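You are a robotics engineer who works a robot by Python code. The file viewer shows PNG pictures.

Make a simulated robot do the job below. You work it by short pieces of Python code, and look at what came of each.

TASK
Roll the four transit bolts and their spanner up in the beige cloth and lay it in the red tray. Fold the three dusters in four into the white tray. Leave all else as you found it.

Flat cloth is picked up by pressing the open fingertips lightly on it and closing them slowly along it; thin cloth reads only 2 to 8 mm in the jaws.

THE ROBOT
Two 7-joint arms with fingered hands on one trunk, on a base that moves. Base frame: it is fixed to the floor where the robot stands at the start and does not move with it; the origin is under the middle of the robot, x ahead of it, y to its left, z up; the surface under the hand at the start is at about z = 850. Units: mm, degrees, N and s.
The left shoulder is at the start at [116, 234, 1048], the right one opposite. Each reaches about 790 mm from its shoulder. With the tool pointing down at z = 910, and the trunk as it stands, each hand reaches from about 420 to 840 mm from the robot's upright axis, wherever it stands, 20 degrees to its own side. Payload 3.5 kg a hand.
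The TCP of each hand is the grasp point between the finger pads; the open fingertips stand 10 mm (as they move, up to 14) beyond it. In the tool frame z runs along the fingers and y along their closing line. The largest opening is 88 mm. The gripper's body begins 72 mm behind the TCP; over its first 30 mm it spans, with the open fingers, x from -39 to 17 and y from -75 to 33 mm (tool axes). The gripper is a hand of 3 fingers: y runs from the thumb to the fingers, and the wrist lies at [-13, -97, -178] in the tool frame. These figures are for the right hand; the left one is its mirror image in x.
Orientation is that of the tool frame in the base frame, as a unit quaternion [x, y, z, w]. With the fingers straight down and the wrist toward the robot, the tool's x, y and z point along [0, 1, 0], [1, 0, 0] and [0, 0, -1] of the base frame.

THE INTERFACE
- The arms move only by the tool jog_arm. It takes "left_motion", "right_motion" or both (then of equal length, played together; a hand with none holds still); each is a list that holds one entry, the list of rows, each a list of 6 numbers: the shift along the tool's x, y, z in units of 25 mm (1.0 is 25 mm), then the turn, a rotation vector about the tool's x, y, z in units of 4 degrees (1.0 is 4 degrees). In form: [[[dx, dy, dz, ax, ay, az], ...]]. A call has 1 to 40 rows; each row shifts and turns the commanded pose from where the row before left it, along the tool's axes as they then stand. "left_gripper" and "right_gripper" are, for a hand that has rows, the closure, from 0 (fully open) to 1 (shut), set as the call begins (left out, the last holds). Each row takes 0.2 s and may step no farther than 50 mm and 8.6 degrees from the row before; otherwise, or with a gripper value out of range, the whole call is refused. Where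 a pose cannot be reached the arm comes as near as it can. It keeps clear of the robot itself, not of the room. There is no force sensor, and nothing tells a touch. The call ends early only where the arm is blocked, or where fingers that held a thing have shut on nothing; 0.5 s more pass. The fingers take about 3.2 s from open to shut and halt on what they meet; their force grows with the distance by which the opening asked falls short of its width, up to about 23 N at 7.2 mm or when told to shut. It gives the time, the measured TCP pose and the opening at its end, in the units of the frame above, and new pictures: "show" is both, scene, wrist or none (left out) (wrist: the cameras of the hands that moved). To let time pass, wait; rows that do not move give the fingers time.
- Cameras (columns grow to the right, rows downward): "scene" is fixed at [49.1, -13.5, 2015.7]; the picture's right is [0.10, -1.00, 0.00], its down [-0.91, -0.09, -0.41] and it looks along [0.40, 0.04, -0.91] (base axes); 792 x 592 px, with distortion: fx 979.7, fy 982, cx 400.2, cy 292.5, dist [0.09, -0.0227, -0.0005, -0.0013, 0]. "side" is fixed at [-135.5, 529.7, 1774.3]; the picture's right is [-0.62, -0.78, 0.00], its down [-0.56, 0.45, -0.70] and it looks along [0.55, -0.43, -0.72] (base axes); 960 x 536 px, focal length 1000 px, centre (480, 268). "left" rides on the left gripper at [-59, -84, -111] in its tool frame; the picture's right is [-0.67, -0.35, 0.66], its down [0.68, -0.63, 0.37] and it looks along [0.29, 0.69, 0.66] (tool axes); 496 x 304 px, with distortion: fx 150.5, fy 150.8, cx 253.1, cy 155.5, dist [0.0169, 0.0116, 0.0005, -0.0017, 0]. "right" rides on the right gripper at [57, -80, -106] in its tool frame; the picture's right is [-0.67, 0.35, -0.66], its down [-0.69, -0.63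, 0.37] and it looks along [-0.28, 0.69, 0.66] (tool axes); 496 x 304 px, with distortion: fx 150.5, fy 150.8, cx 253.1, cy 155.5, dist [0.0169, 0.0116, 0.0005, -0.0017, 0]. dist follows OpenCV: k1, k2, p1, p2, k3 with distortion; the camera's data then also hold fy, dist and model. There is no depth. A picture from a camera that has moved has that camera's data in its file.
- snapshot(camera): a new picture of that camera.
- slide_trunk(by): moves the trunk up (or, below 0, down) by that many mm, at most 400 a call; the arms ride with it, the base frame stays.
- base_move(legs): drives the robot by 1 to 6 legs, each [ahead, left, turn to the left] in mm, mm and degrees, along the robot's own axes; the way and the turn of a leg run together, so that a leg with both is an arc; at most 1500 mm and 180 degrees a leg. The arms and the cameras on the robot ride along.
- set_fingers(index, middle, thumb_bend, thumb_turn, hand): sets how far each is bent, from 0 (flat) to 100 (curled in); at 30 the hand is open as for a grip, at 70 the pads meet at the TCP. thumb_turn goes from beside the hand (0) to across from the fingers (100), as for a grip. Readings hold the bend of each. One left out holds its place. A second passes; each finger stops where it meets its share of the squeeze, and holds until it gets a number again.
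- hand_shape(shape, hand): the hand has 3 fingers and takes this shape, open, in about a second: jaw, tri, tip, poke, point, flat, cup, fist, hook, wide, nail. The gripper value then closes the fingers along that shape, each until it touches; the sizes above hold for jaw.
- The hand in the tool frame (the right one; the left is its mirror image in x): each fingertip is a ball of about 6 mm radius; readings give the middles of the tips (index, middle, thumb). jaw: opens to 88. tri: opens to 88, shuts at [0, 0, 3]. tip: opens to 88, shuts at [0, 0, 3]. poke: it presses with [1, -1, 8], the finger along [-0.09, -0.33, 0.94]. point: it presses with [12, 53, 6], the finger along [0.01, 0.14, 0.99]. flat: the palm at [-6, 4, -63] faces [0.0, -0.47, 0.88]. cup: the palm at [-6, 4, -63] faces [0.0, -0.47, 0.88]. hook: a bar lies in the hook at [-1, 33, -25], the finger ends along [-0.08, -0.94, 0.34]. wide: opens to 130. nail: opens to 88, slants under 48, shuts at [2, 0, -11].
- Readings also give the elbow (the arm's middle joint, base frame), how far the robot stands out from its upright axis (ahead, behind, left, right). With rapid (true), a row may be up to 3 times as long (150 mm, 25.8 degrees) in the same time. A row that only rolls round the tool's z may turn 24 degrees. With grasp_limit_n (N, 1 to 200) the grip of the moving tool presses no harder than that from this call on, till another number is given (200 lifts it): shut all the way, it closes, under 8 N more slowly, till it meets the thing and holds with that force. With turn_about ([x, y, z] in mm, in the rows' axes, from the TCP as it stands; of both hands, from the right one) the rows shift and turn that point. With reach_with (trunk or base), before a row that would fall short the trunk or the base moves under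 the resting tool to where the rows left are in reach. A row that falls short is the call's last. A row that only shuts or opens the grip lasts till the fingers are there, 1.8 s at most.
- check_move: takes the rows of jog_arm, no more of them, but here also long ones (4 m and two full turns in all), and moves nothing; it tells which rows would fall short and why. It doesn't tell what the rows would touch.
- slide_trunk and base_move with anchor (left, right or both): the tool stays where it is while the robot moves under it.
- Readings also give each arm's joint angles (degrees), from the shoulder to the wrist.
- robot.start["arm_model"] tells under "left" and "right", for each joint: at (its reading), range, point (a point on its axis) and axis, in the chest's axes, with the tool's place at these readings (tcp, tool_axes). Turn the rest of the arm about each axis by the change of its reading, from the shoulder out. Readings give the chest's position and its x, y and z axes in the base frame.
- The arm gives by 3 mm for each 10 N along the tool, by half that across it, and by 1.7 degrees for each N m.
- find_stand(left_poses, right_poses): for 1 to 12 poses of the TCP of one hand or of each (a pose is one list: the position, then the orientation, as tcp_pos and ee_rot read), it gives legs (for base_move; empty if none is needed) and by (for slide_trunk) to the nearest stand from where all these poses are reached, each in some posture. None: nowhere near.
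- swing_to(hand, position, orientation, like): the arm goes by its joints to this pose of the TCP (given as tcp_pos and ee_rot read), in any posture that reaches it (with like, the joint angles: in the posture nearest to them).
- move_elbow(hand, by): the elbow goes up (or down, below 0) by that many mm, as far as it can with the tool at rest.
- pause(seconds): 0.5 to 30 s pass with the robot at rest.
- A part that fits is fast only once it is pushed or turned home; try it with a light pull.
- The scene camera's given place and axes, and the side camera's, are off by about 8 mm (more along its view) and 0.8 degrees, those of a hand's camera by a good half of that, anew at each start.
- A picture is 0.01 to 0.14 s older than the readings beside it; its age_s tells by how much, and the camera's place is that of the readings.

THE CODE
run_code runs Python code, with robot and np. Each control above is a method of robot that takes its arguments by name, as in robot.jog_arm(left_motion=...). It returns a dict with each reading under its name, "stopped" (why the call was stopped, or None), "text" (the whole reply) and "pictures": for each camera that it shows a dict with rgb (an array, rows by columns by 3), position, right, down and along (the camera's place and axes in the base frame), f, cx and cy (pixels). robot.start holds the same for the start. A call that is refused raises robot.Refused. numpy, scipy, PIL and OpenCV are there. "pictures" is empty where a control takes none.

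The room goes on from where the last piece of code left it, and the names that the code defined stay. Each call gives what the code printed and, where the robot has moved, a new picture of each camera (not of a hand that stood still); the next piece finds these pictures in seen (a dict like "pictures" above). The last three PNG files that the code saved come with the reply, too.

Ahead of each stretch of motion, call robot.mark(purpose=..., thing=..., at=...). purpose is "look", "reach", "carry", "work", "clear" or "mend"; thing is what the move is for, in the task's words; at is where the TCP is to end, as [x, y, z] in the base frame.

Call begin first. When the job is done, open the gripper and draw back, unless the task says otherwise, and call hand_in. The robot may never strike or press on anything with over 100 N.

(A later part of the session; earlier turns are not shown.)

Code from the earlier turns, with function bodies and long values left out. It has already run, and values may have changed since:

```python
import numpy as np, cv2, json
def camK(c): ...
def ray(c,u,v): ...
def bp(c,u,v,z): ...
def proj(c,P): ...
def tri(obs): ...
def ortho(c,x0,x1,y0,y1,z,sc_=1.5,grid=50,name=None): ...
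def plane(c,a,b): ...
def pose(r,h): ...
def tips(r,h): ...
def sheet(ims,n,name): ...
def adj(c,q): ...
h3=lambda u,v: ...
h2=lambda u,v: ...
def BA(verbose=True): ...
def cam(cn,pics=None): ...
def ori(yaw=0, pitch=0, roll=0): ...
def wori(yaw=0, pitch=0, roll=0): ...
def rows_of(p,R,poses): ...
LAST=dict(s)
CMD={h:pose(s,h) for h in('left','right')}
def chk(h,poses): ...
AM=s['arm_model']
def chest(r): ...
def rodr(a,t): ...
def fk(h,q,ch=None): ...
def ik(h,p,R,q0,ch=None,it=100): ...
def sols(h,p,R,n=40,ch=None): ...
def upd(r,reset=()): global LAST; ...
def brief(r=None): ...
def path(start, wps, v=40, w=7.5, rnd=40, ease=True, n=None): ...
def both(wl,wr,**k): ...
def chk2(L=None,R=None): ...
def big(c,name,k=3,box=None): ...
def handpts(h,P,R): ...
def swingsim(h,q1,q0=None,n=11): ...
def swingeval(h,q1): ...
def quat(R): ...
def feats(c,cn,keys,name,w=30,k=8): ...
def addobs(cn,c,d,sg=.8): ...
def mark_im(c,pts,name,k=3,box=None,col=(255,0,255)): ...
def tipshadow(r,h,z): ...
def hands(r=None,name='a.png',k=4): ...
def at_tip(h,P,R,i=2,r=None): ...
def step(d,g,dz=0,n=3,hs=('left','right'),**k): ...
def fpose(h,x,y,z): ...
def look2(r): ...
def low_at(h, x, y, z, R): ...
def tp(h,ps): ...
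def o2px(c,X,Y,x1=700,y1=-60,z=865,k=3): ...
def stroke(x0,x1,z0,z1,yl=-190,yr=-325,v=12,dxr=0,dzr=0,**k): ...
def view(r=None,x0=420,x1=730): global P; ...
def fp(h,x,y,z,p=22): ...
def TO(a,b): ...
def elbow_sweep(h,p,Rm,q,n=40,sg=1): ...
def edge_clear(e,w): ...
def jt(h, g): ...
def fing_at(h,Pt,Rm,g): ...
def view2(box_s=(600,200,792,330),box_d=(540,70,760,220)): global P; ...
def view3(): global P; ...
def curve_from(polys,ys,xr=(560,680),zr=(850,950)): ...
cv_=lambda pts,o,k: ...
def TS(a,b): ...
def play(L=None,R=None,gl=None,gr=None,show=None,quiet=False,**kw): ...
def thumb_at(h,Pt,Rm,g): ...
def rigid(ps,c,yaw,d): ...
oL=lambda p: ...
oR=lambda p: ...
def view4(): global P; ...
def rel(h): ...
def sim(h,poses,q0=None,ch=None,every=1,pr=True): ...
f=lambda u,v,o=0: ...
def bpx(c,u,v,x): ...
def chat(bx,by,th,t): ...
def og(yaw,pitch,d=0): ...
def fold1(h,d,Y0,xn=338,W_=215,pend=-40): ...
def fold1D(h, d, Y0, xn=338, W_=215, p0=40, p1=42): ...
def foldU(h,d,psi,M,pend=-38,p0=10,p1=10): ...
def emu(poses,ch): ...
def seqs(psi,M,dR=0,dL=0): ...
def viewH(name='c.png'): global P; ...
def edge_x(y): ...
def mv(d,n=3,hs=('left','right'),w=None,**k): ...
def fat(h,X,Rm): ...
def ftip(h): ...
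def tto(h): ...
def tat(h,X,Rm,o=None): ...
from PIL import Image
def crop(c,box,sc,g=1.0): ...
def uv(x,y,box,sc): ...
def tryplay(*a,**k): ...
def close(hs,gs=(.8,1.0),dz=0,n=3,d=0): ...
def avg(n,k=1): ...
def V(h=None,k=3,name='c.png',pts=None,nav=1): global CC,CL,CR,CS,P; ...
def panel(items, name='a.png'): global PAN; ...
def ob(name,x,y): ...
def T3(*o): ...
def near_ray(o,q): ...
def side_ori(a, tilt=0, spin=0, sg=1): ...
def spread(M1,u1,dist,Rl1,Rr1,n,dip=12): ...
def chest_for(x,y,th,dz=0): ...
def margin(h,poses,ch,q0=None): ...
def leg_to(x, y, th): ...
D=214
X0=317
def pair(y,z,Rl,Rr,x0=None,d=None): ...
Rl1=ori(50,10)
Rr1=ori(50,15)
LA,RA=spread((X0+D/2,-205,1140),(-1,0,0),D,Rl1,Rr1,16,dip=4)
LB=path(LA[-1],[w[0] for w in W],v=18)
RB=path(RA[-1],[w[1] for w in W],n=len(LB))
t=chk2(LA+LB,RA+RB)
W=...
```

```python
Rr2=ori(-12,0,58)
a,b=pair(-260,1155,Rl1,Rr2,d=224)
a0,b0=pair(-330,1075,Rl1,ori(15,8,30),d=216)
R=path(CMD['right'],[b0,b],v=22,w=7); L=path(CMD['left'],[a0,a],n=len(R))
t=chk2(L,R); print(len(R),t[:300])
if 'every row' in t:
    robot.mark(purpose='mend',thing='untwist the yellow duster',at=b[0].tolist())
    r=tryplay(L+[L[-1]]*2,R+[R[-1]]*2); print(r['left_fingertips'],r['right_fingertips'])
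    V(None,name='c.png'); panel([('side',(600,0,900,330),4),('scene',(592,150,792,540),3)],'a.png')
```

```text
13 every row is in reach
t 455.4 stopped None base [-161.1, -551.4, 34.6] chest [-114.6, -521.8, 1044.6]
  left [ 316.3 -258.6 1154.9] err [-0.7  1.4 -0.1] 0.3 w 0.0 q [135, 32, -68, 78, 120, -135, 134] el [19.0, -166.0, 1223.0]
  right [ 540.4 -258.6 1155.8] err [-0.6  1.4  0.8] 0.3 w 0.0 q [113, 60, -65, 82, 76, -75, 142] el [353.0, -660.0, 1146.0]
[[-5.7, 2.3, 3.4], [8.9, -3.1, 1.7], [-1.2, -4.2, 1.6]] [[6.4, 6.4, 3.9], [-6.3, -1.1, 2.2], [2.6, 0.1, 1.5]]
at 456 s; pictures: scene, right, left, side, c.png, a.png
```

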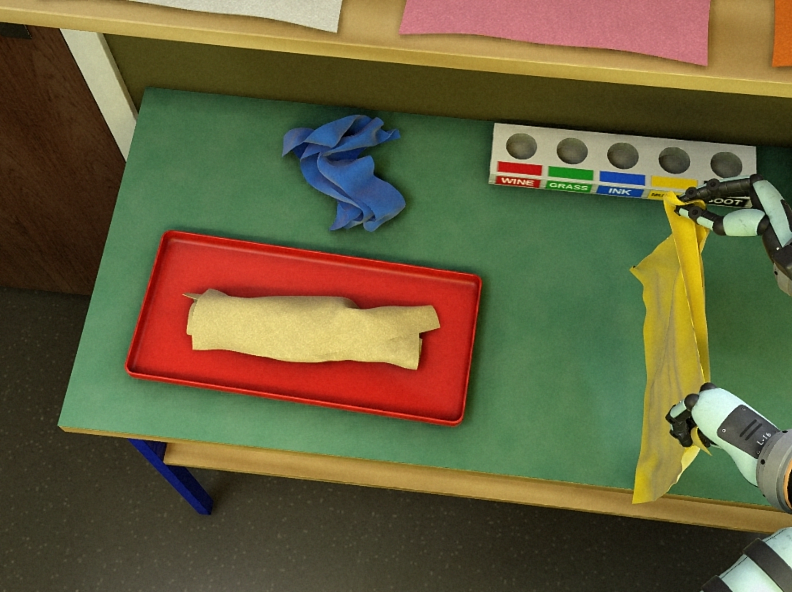

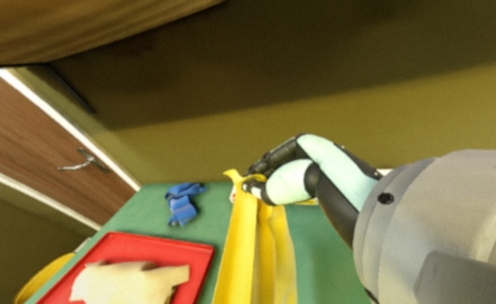

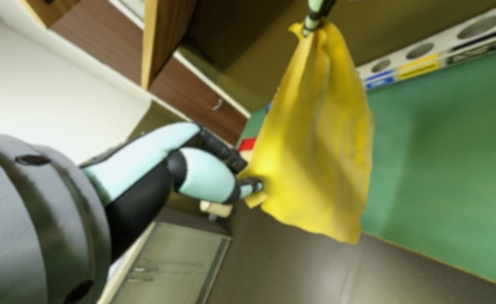

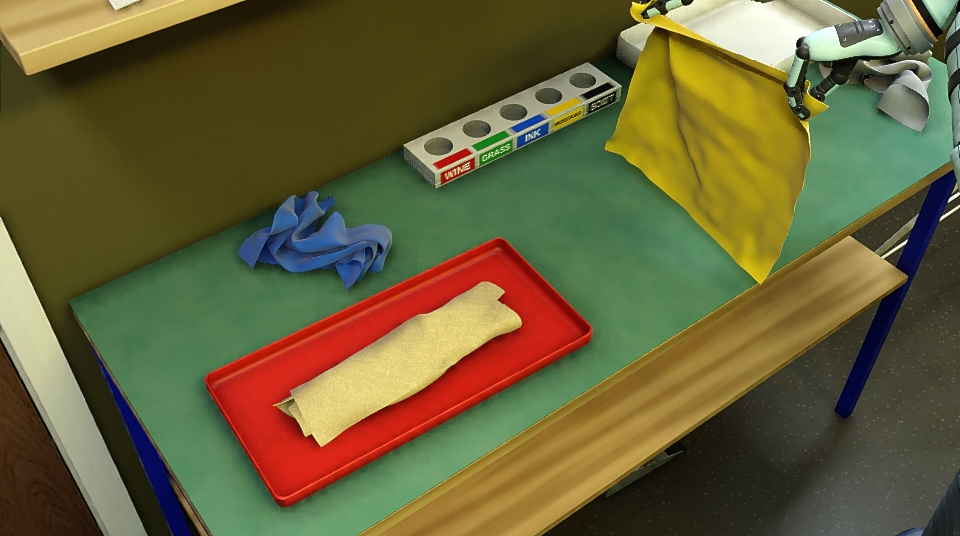

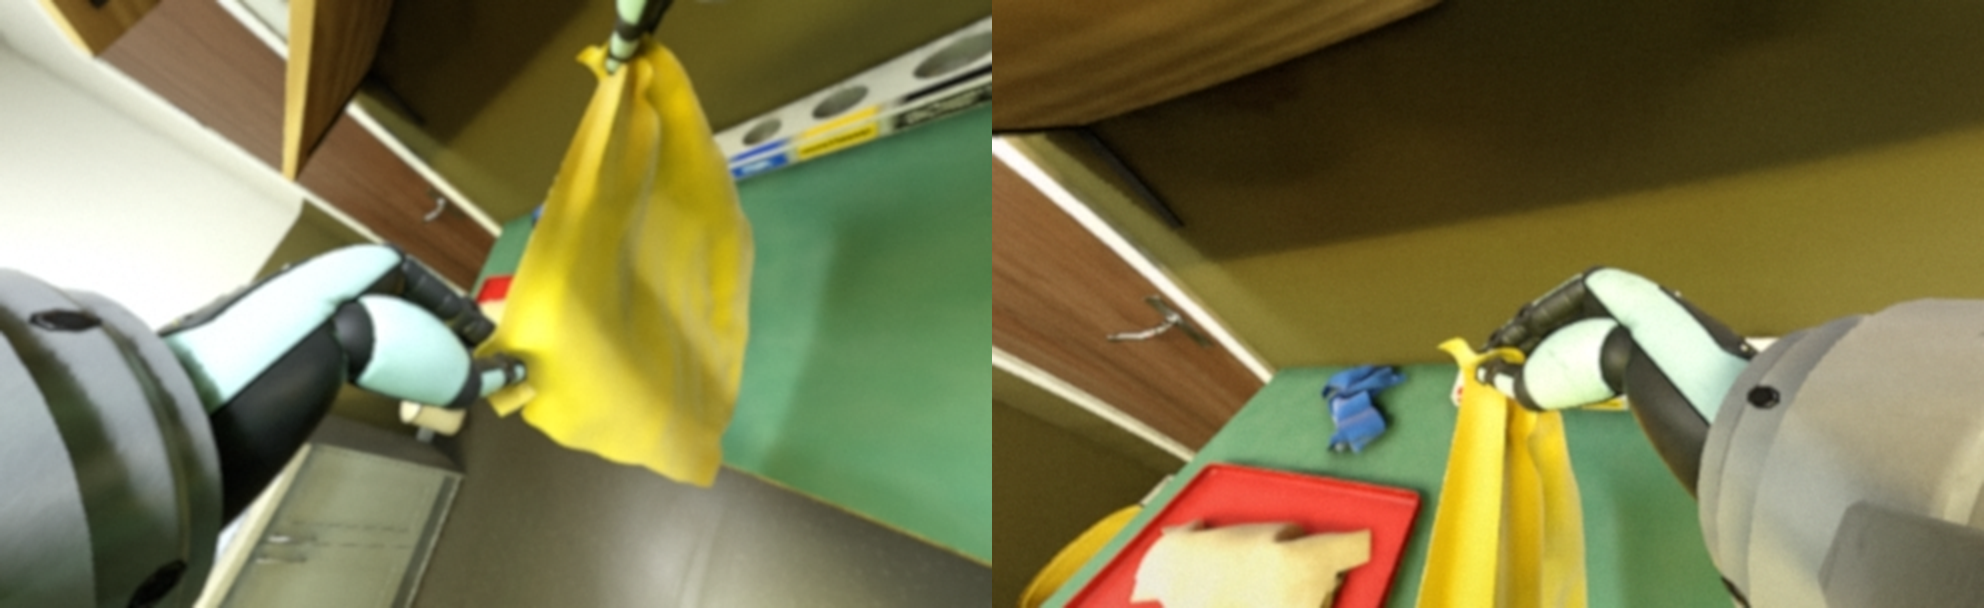

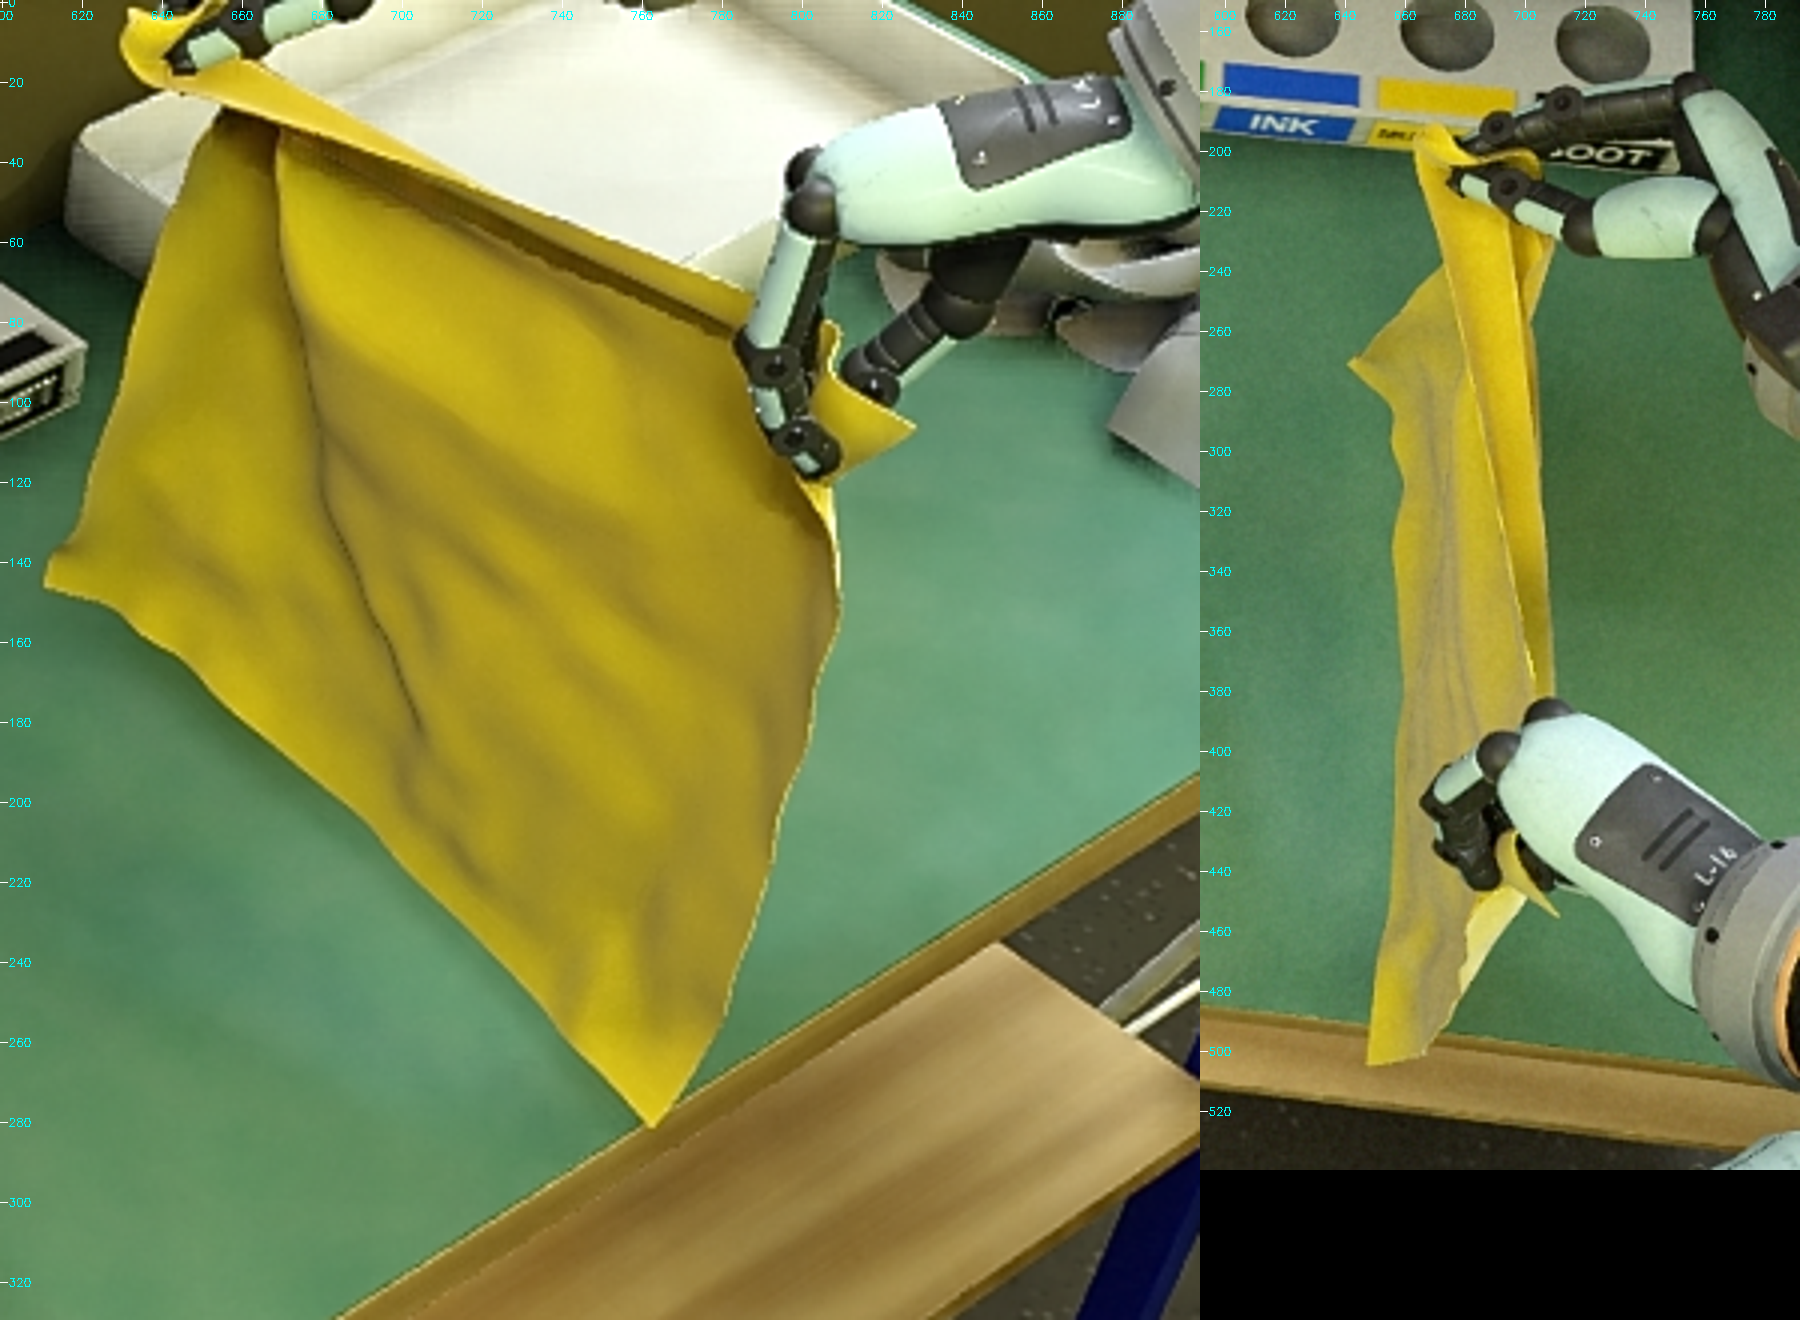

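```python
qA=T3(('a.png',45,585),('a.png',1348,360)); qD=T3(('a.png',653,1127),('a.png',1368,1065))
qC=T3(('a.png',915,427),('a.png',1559,916)); qB=T3(('a.png',130,10),('a.png',1430,125))
print('AD',np.linalg.norm(qA-qD),'CD',np.linalg.norm(qC-qD),'AB',np.linalg.norm(qA-qB),'BC',np.linalg.norm(qB-qC))
print(tips(LAST,'left').round(),tips(LAST,'right').round())
```

```text
[ 582.2 -268.7  927.8] [0.1 0.1]
[ 311.8 -283.   874.4] [3. 3.]
[ 295.  -273.6 1157.8] [0.3 0.3]
[ 550.3 -239.  1172.2] [0.1 0.1]
AD 275.9992658541241 CD 284.05886327108436 AB 248.1943279543626 BC 258.0307674177841
[[ 322. -260. 1152.]
 [ 308. -255. 1153.]
 [ 315. -262. 1153.]] [[ 548. -253. 1159.]
 [ 539. -260. 1149.]
 [ 541. -256. 1157.]]
at 456 s; pictures: none, as the robot has not moved
```

```python
X0=303; D=234
def pr2(y,z,dzr,Rl,Rr,dyr=0,x0=None,d=None):
    a,b=pair(y,z,Rl,Rr,x0,d); return a,(b[0]+[0,dyr,dzr],b[1])
Rl1=ori(45,10); Rr3=ori(-12,0,50)
W=[pr2(-295,1125,-38,Rl1,Rr2,d=230),pr2(-368,1060,-40,Rl1,Rr3),pr2(-440,997,-35,Rl1,ori(-12,0,40))]
L=path(CMD['left'],[w[0] for w in W],v=17); R=path(CMD['right'],[w[1] for w in W],n=len(L))
t=chk2(L,R); print(len(L),t[:300])
def orth2(x0=270,x1=620,y0=-520,y1=-200,z=852,sc=2.6,name='a.png',cams=None):
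    Image.fromarray(np.hstack([ortho(c,x0,x1,y0,y1,z,sc_=sc,grid=20) for c in (cams or (CC,CS))])).save(name)
if 'every row' in t:
    robot.mark(purpose='work',thing='lay the yellow duster for the first fold',at=W[-1][0][0].tolist())
    r=tryplay(L,R); print(r['left_fingertips'],r['right_fingertips'])
    V(None,name='c.png'); orth2(); panel([('side',(650,60,930,320),5)],'b.png')
```

```text
16 every row is in reach
t 461.8 stopped None base [-161.1, -551.4, 34.6] chest [-114.8, -523.4, 1044.3]
  left [ 302.5 -439.8  997. ] err [-0.5  0.2  0. ] 0.3 w 0.0 q [128, 8, -70, 87, 119, -141, 165] el [87.0, -257.0, 1150.0]
  right [ 534.6 -439.   963.4] err [-2.4  1.   1.4] 0.4 w 0.0 q [94, 89, -73, 113, 72, -66, 140] el [329.0, -817.0, 1111.0]
[[-5.4, 2.7, 3.7], [9.2, -1.5, 3.1], [-1.4, -3.9, 1.0]] [[6.4, 6.4, 3.9], [-7.1, -2.1, 1.2], [2.6, 0.1, 1.5]]
at 462 s; pictures: scene, right, left, side, c.png, a.png, b.png
```

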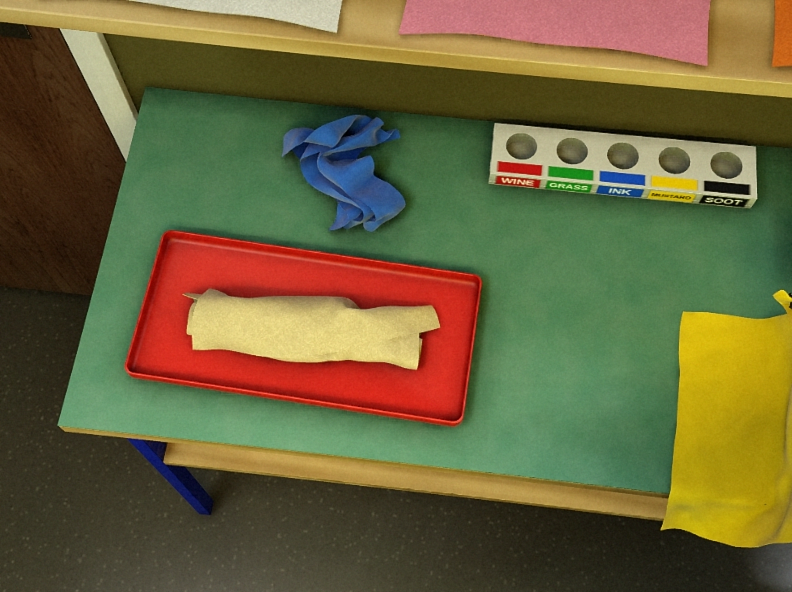

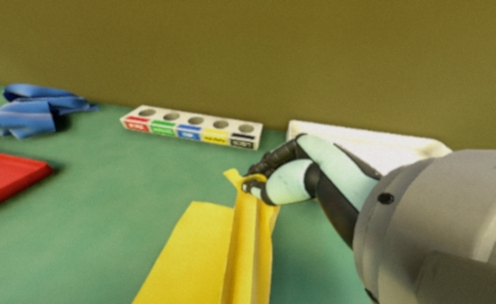

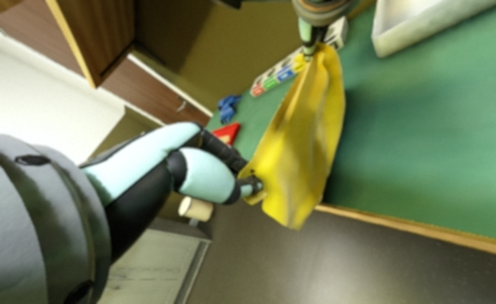

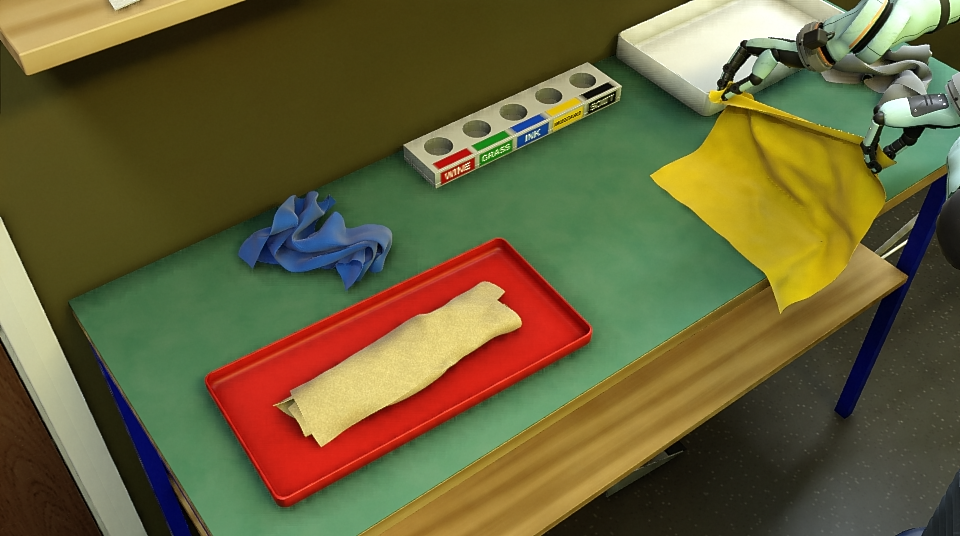

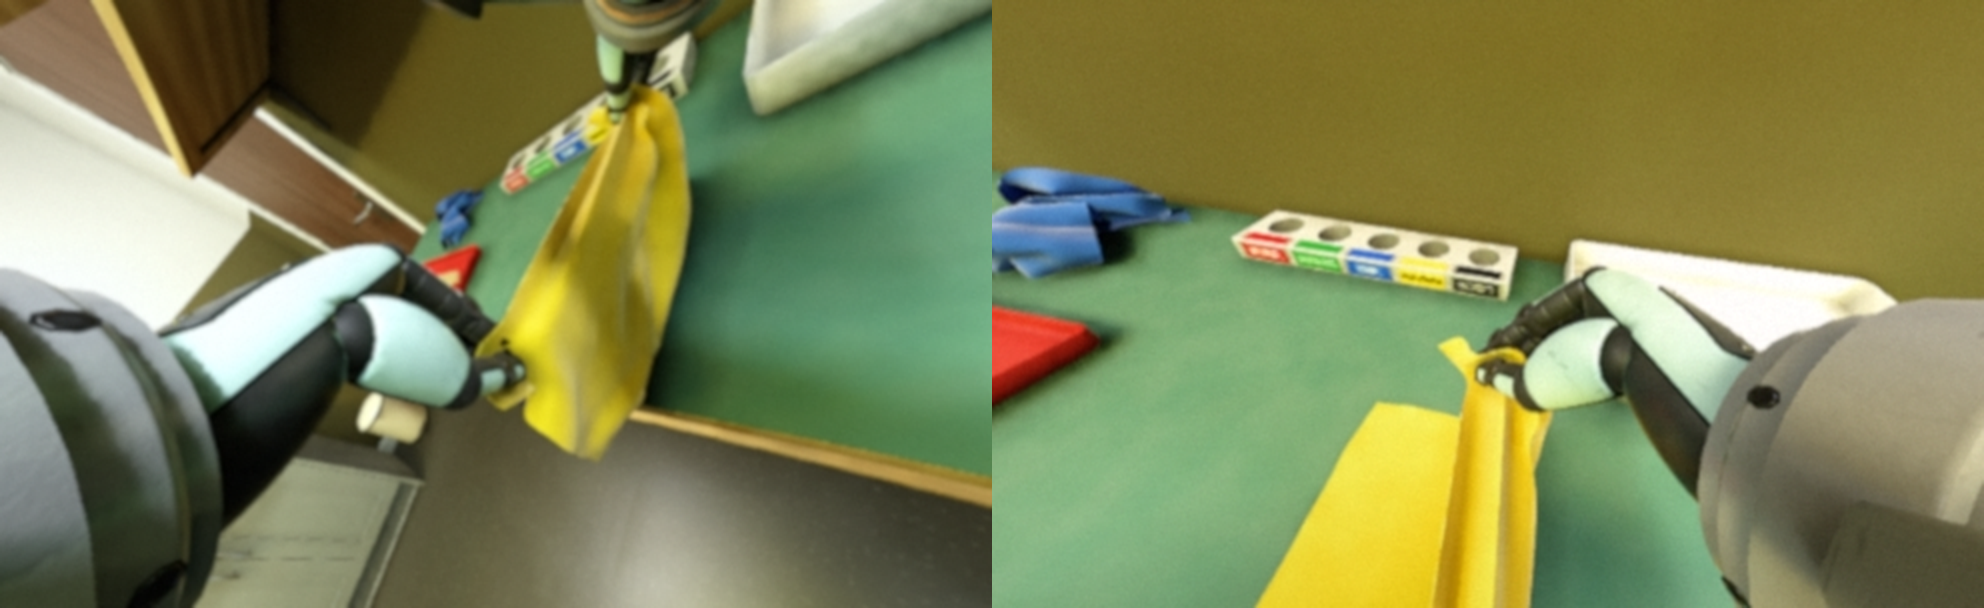

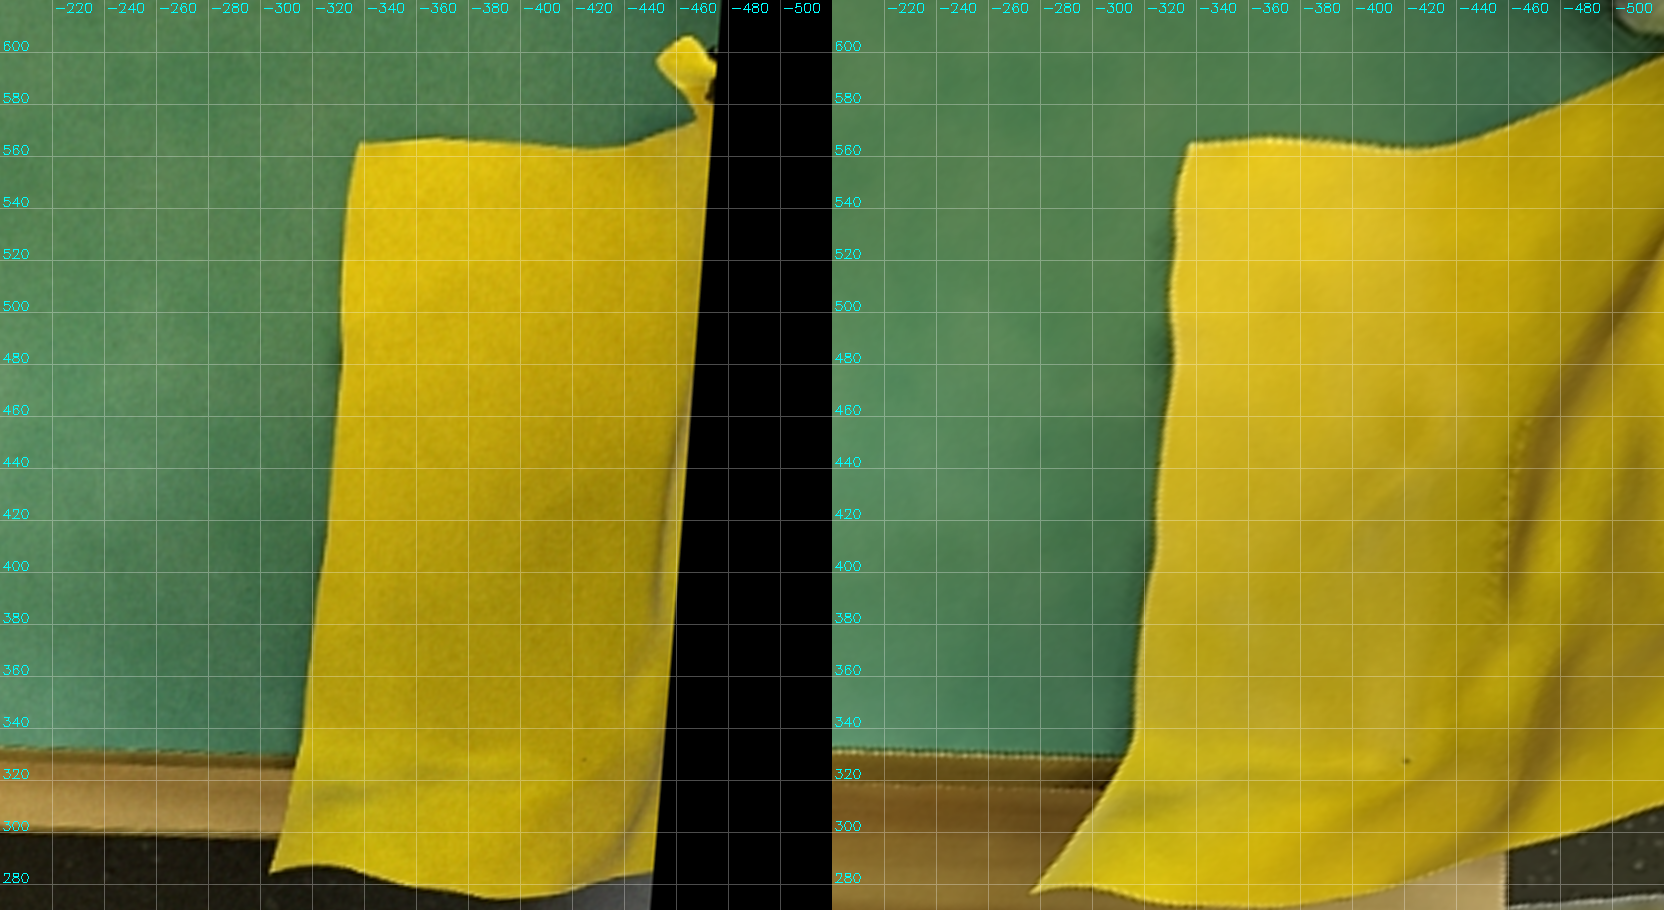

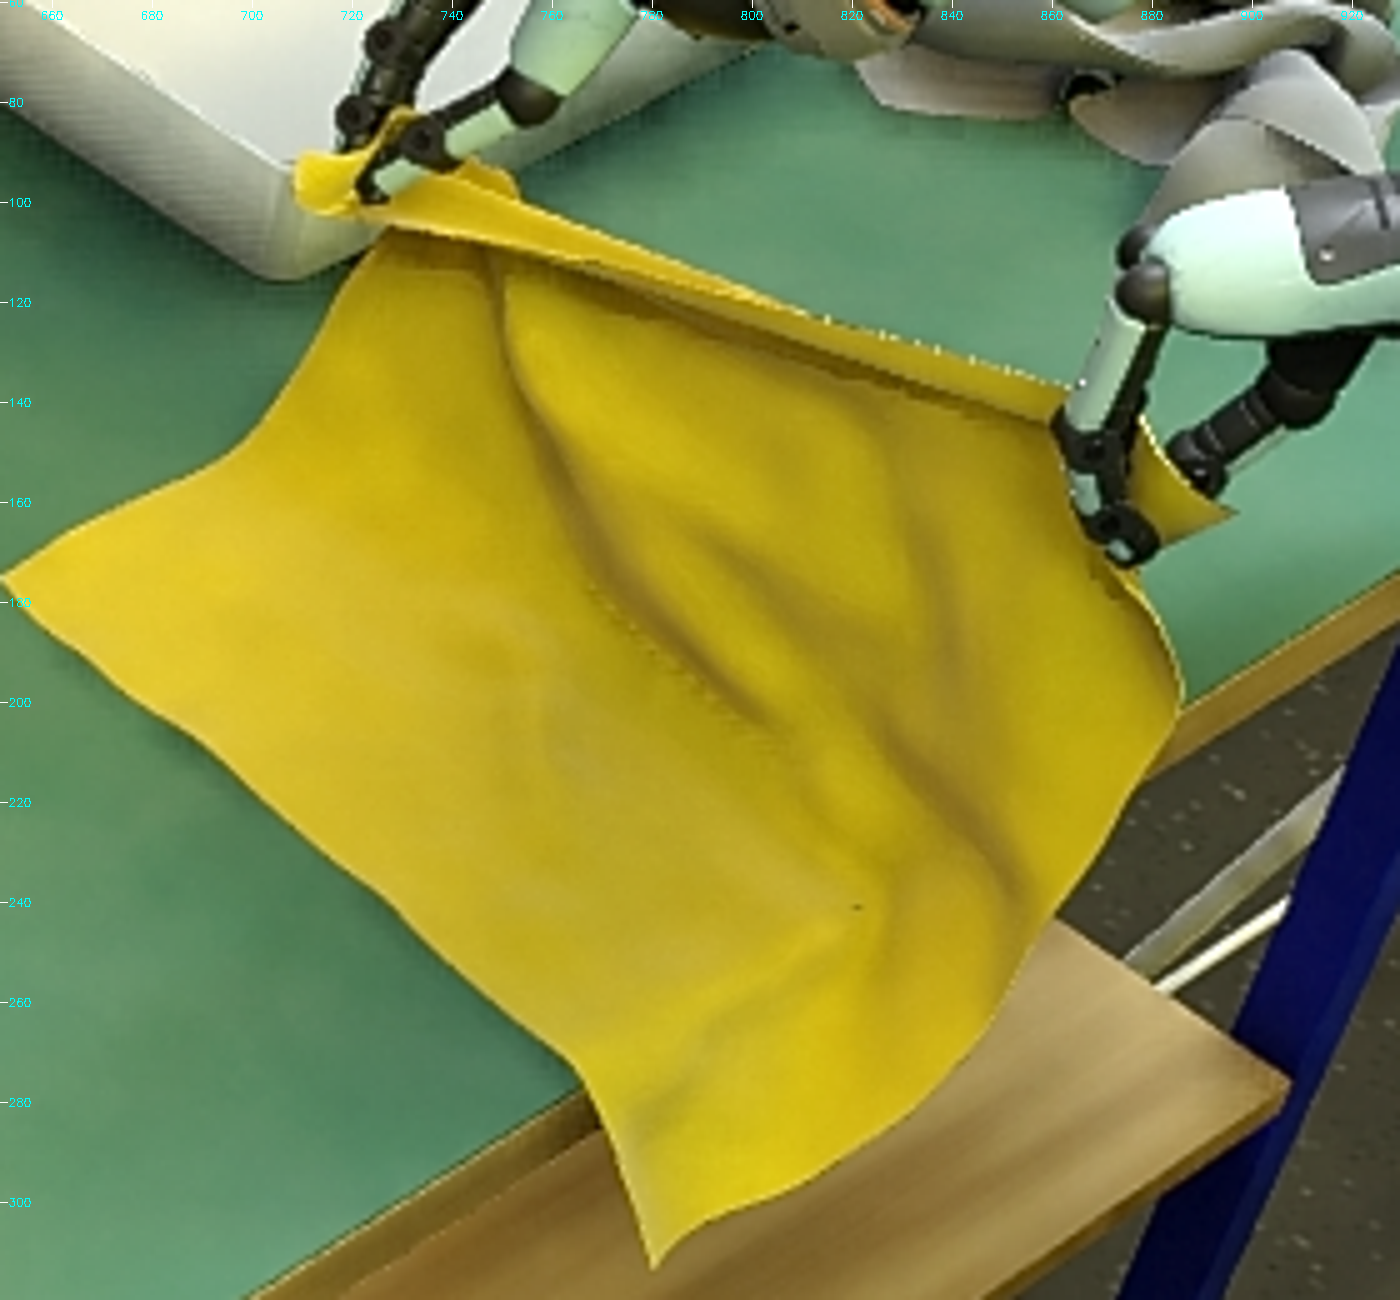

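```python
wl=[((303,-432,965),ori(45,5)),((305,-388,925),ori(45,-5)),((307,-340,885),ori(45,-12))]
wr=[((537,-446,945),ori(-12,0,38)),((539,-412,915),ori(-12,0,35)),((541,-372,884),ori(-12,0,32))]
L,R=both(wl,wr,v=14,rnd=20)
t=chk2(L,R); print(len(L),t[:300])
if 'every row' in t:
    robot.mark(purpose='work',thing='first fold of the yellow duster',at=[307,-332,862])
    r=tryplay(L,R); print(r['left_fingertips'],r['right_fingertips'])
    V(None,name='c.png'); orth2(z=856); panel([('side',(640,90,900,330),5)],'b.png')
```

```text
13 every row is in reach
t 465.2 stopped None base [-161.1, -551.4, 34.6] chest [-114.3, -522.1, 1044.2]
  left [ 306.1 -339.4  884.9] err [-0.9  0.6 -0.1] 0.2 w 0.0 q [109, 22, -73, 90, 108, -117, 139] el [67.0, -153.0, 1075.0]
  right [ 540.3 -370.7  884.2] err [-0.7  1.3  0.2] 0.6 w 0.0 q [92, 71, -76, 101, 67, -74, 144] el [362.0, -735.0, 1071.0]
[[-5.4, 2.7, 3.7], [9.3, -2.6, 2.8], [-1.1, -2.1, 1.0]] [[6.4, 6.4, 3.9], [-7.1, -2.0, 1.6], [2.6, 0.1, 1.5]]
at 466 s; pictures: scene, right, left, side, c.png, a.png, b.png
```

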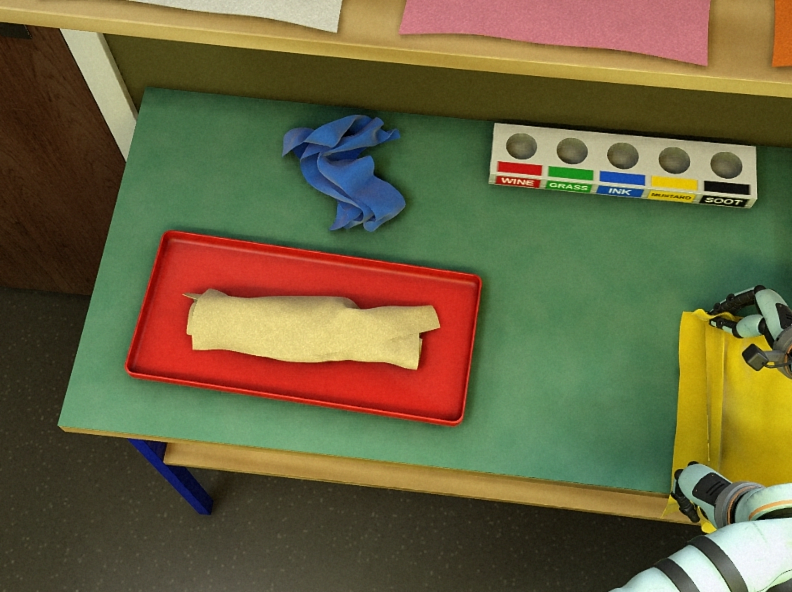

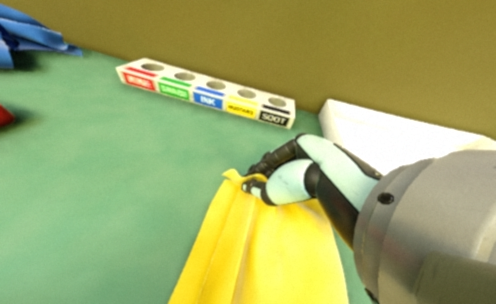

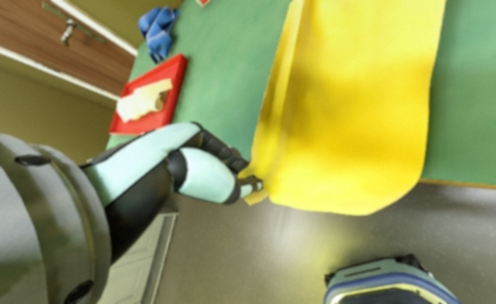

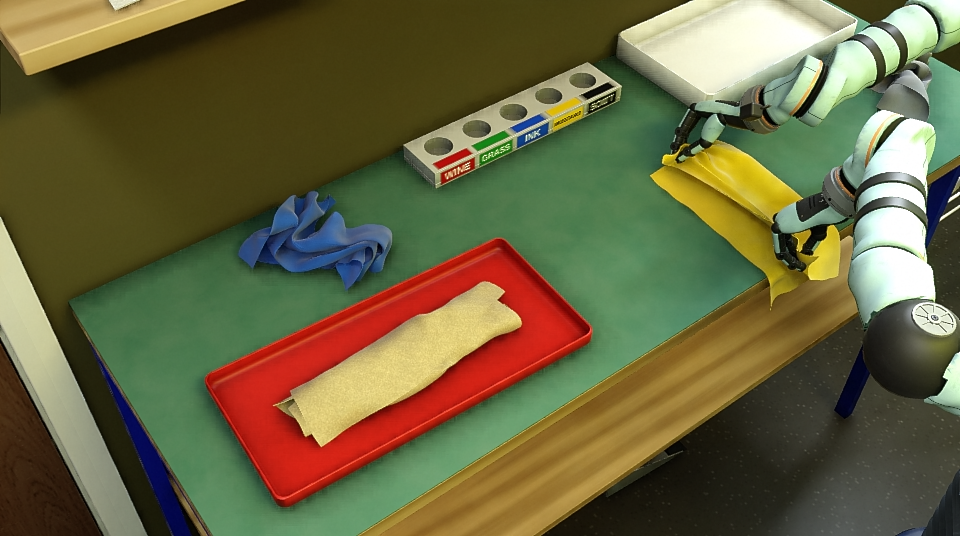

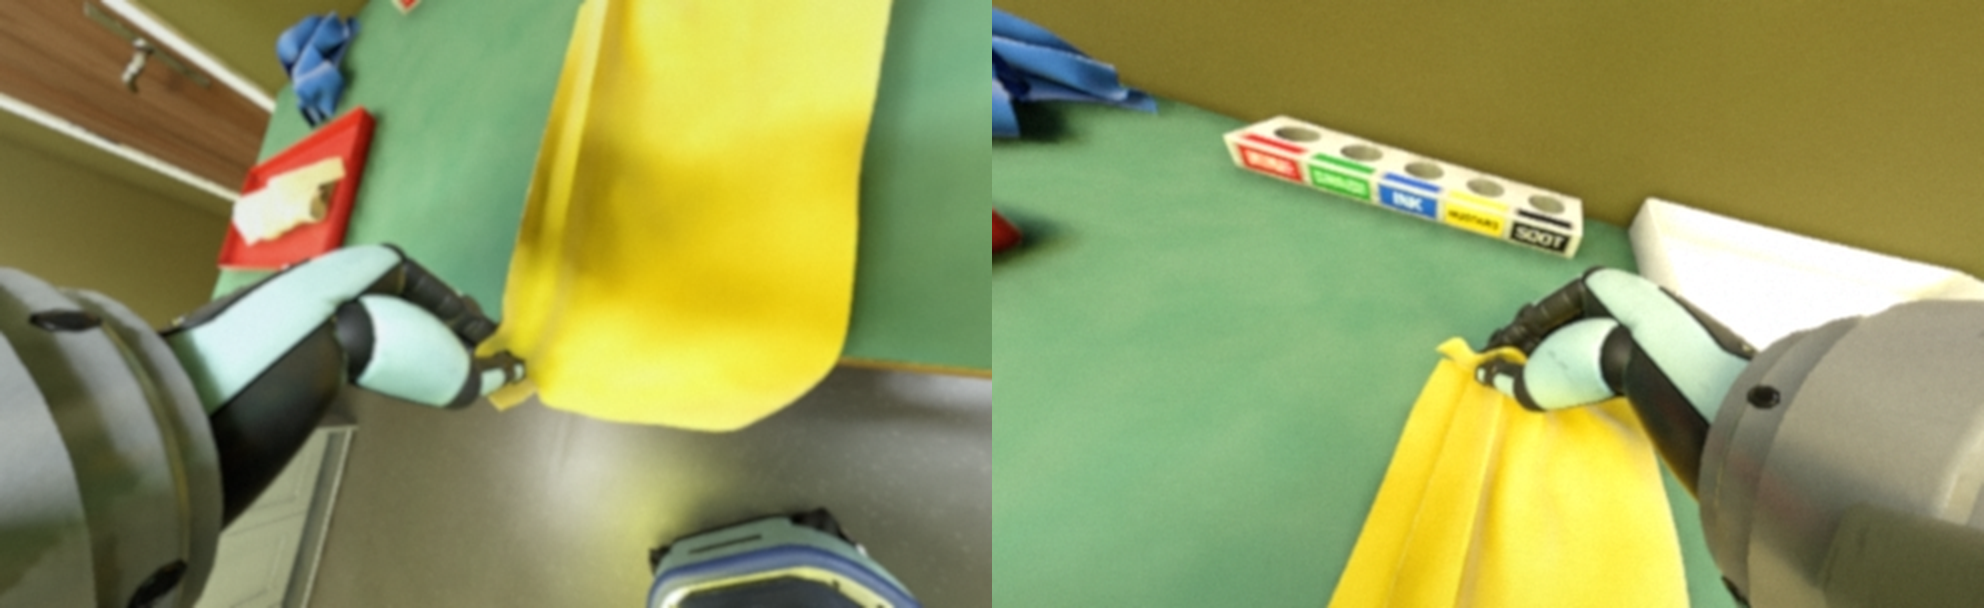

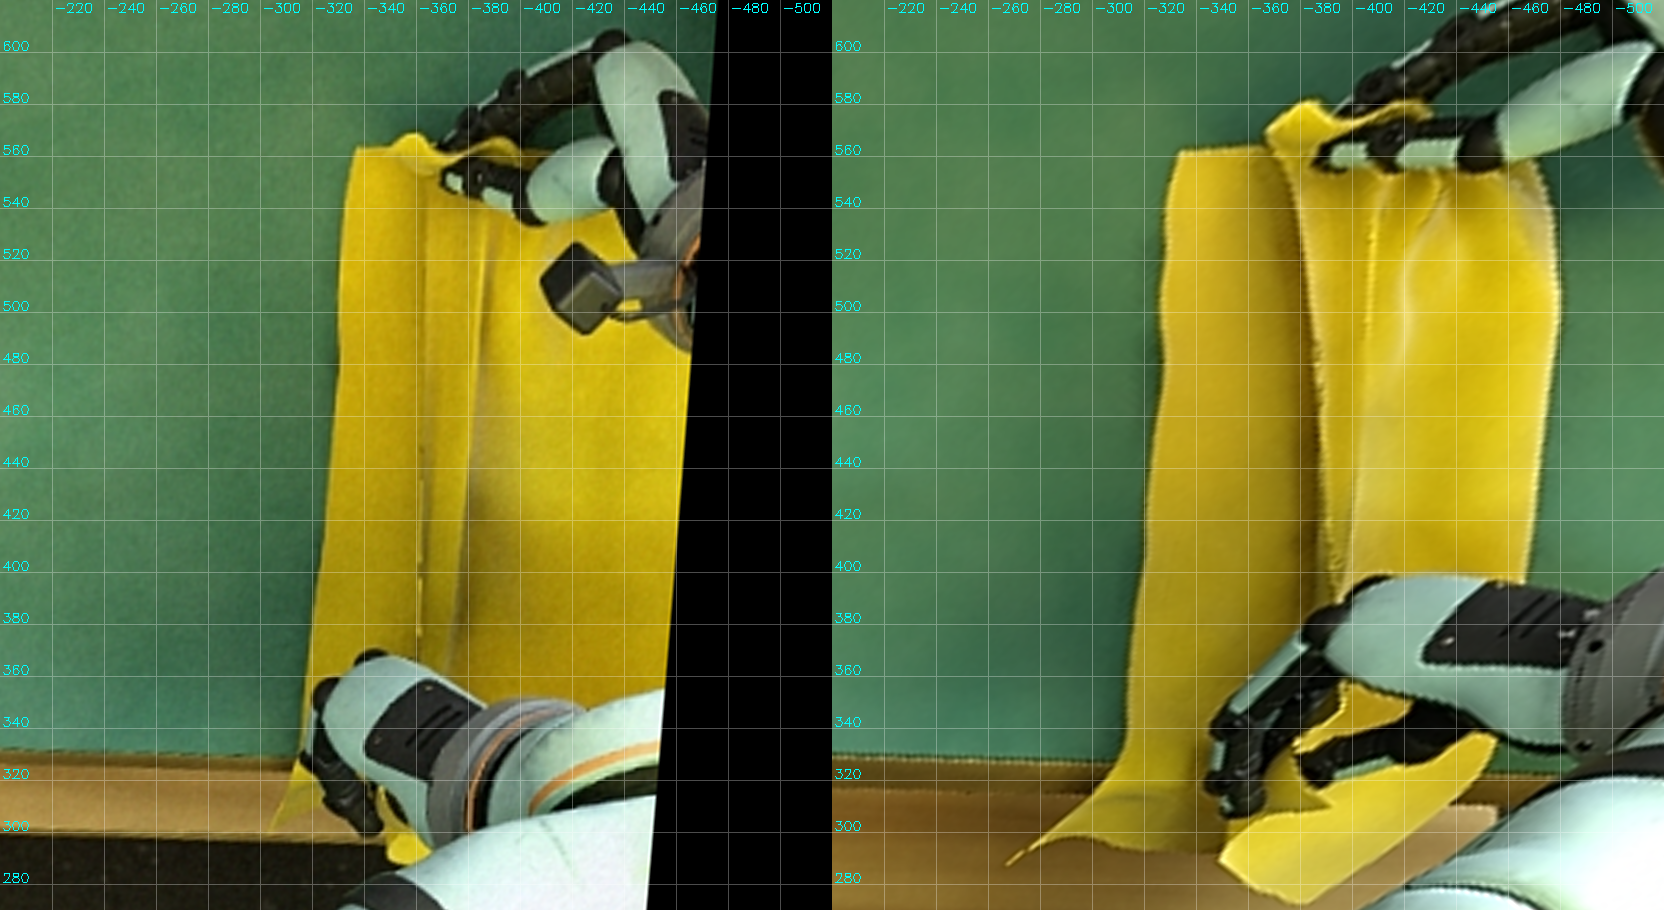

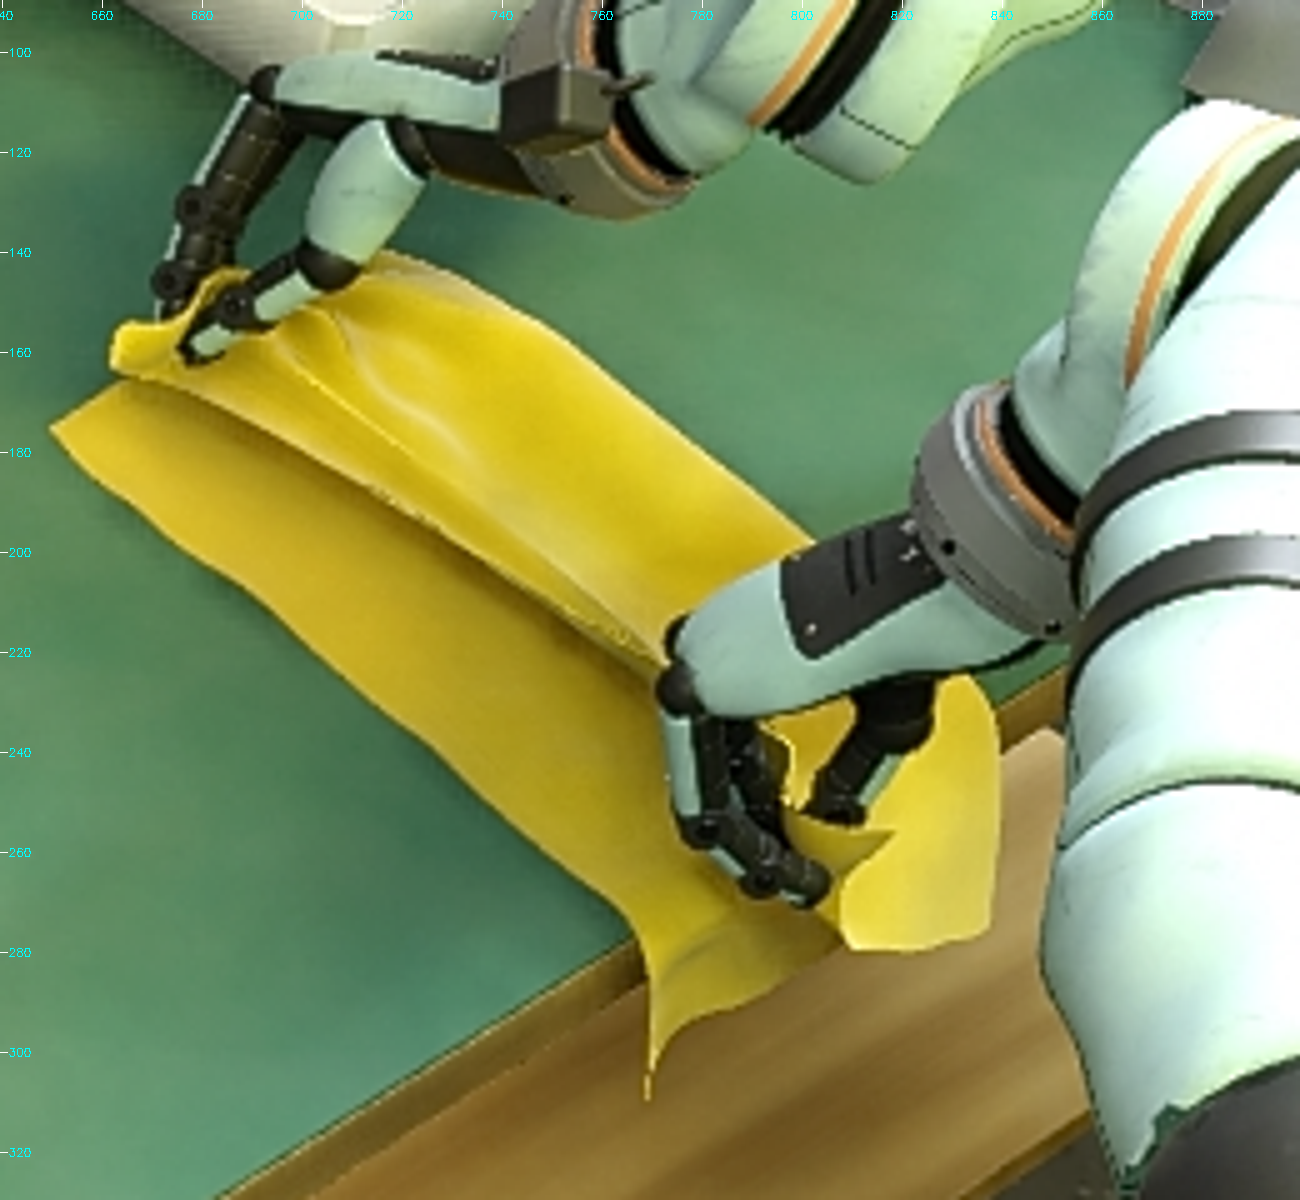

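```python
L,R=both([((307,-328,861),ori(45,-14))],[((541,-355,867),ori(-12,0,32))],v=9,rnd=0)
r=tryplay(L,R,quiet=True)
robot.mark(purpose='clear',thing='yellow duster',at=[300,-315,900])
r=tryplay([CMD['left']]*3,[CMD['right']]*3,gl=.68,gr=.68,quiet=True)
L,R=both([((304,-316,895),ori(45,-10))],[((545,-343,900),ori(-12,0,32))],v=12,rnd=0)
r=tryplay(L,R)
V(None,name='c.png'); orth2(z=856); panel([('side',(640,90,900,330),5)],'b.png')
```

```text
t 470.0 stopped None base [-161.1, -551.4, 34.6] chest [-114.1, -521.6, 1043.4]
  left [ 302.7 -315.2  895.1] err [-1.3  0.8  0.1] 0.2 w 27.3 q [109, 26, -72, 93, 108, -118, 138] el [57.0, -135.0, 1078.0]
  right [ 544.6 -341.6  900.1] err [-0.4  1.4  0.1] 0.2 w 29.1 q [96, 66, -77, 95, 71, -76, 142] el [366.0, -706.0, 1076.0]
at 470 s; pictures: scene, right, left, side, c.png, a.png, b.png
```

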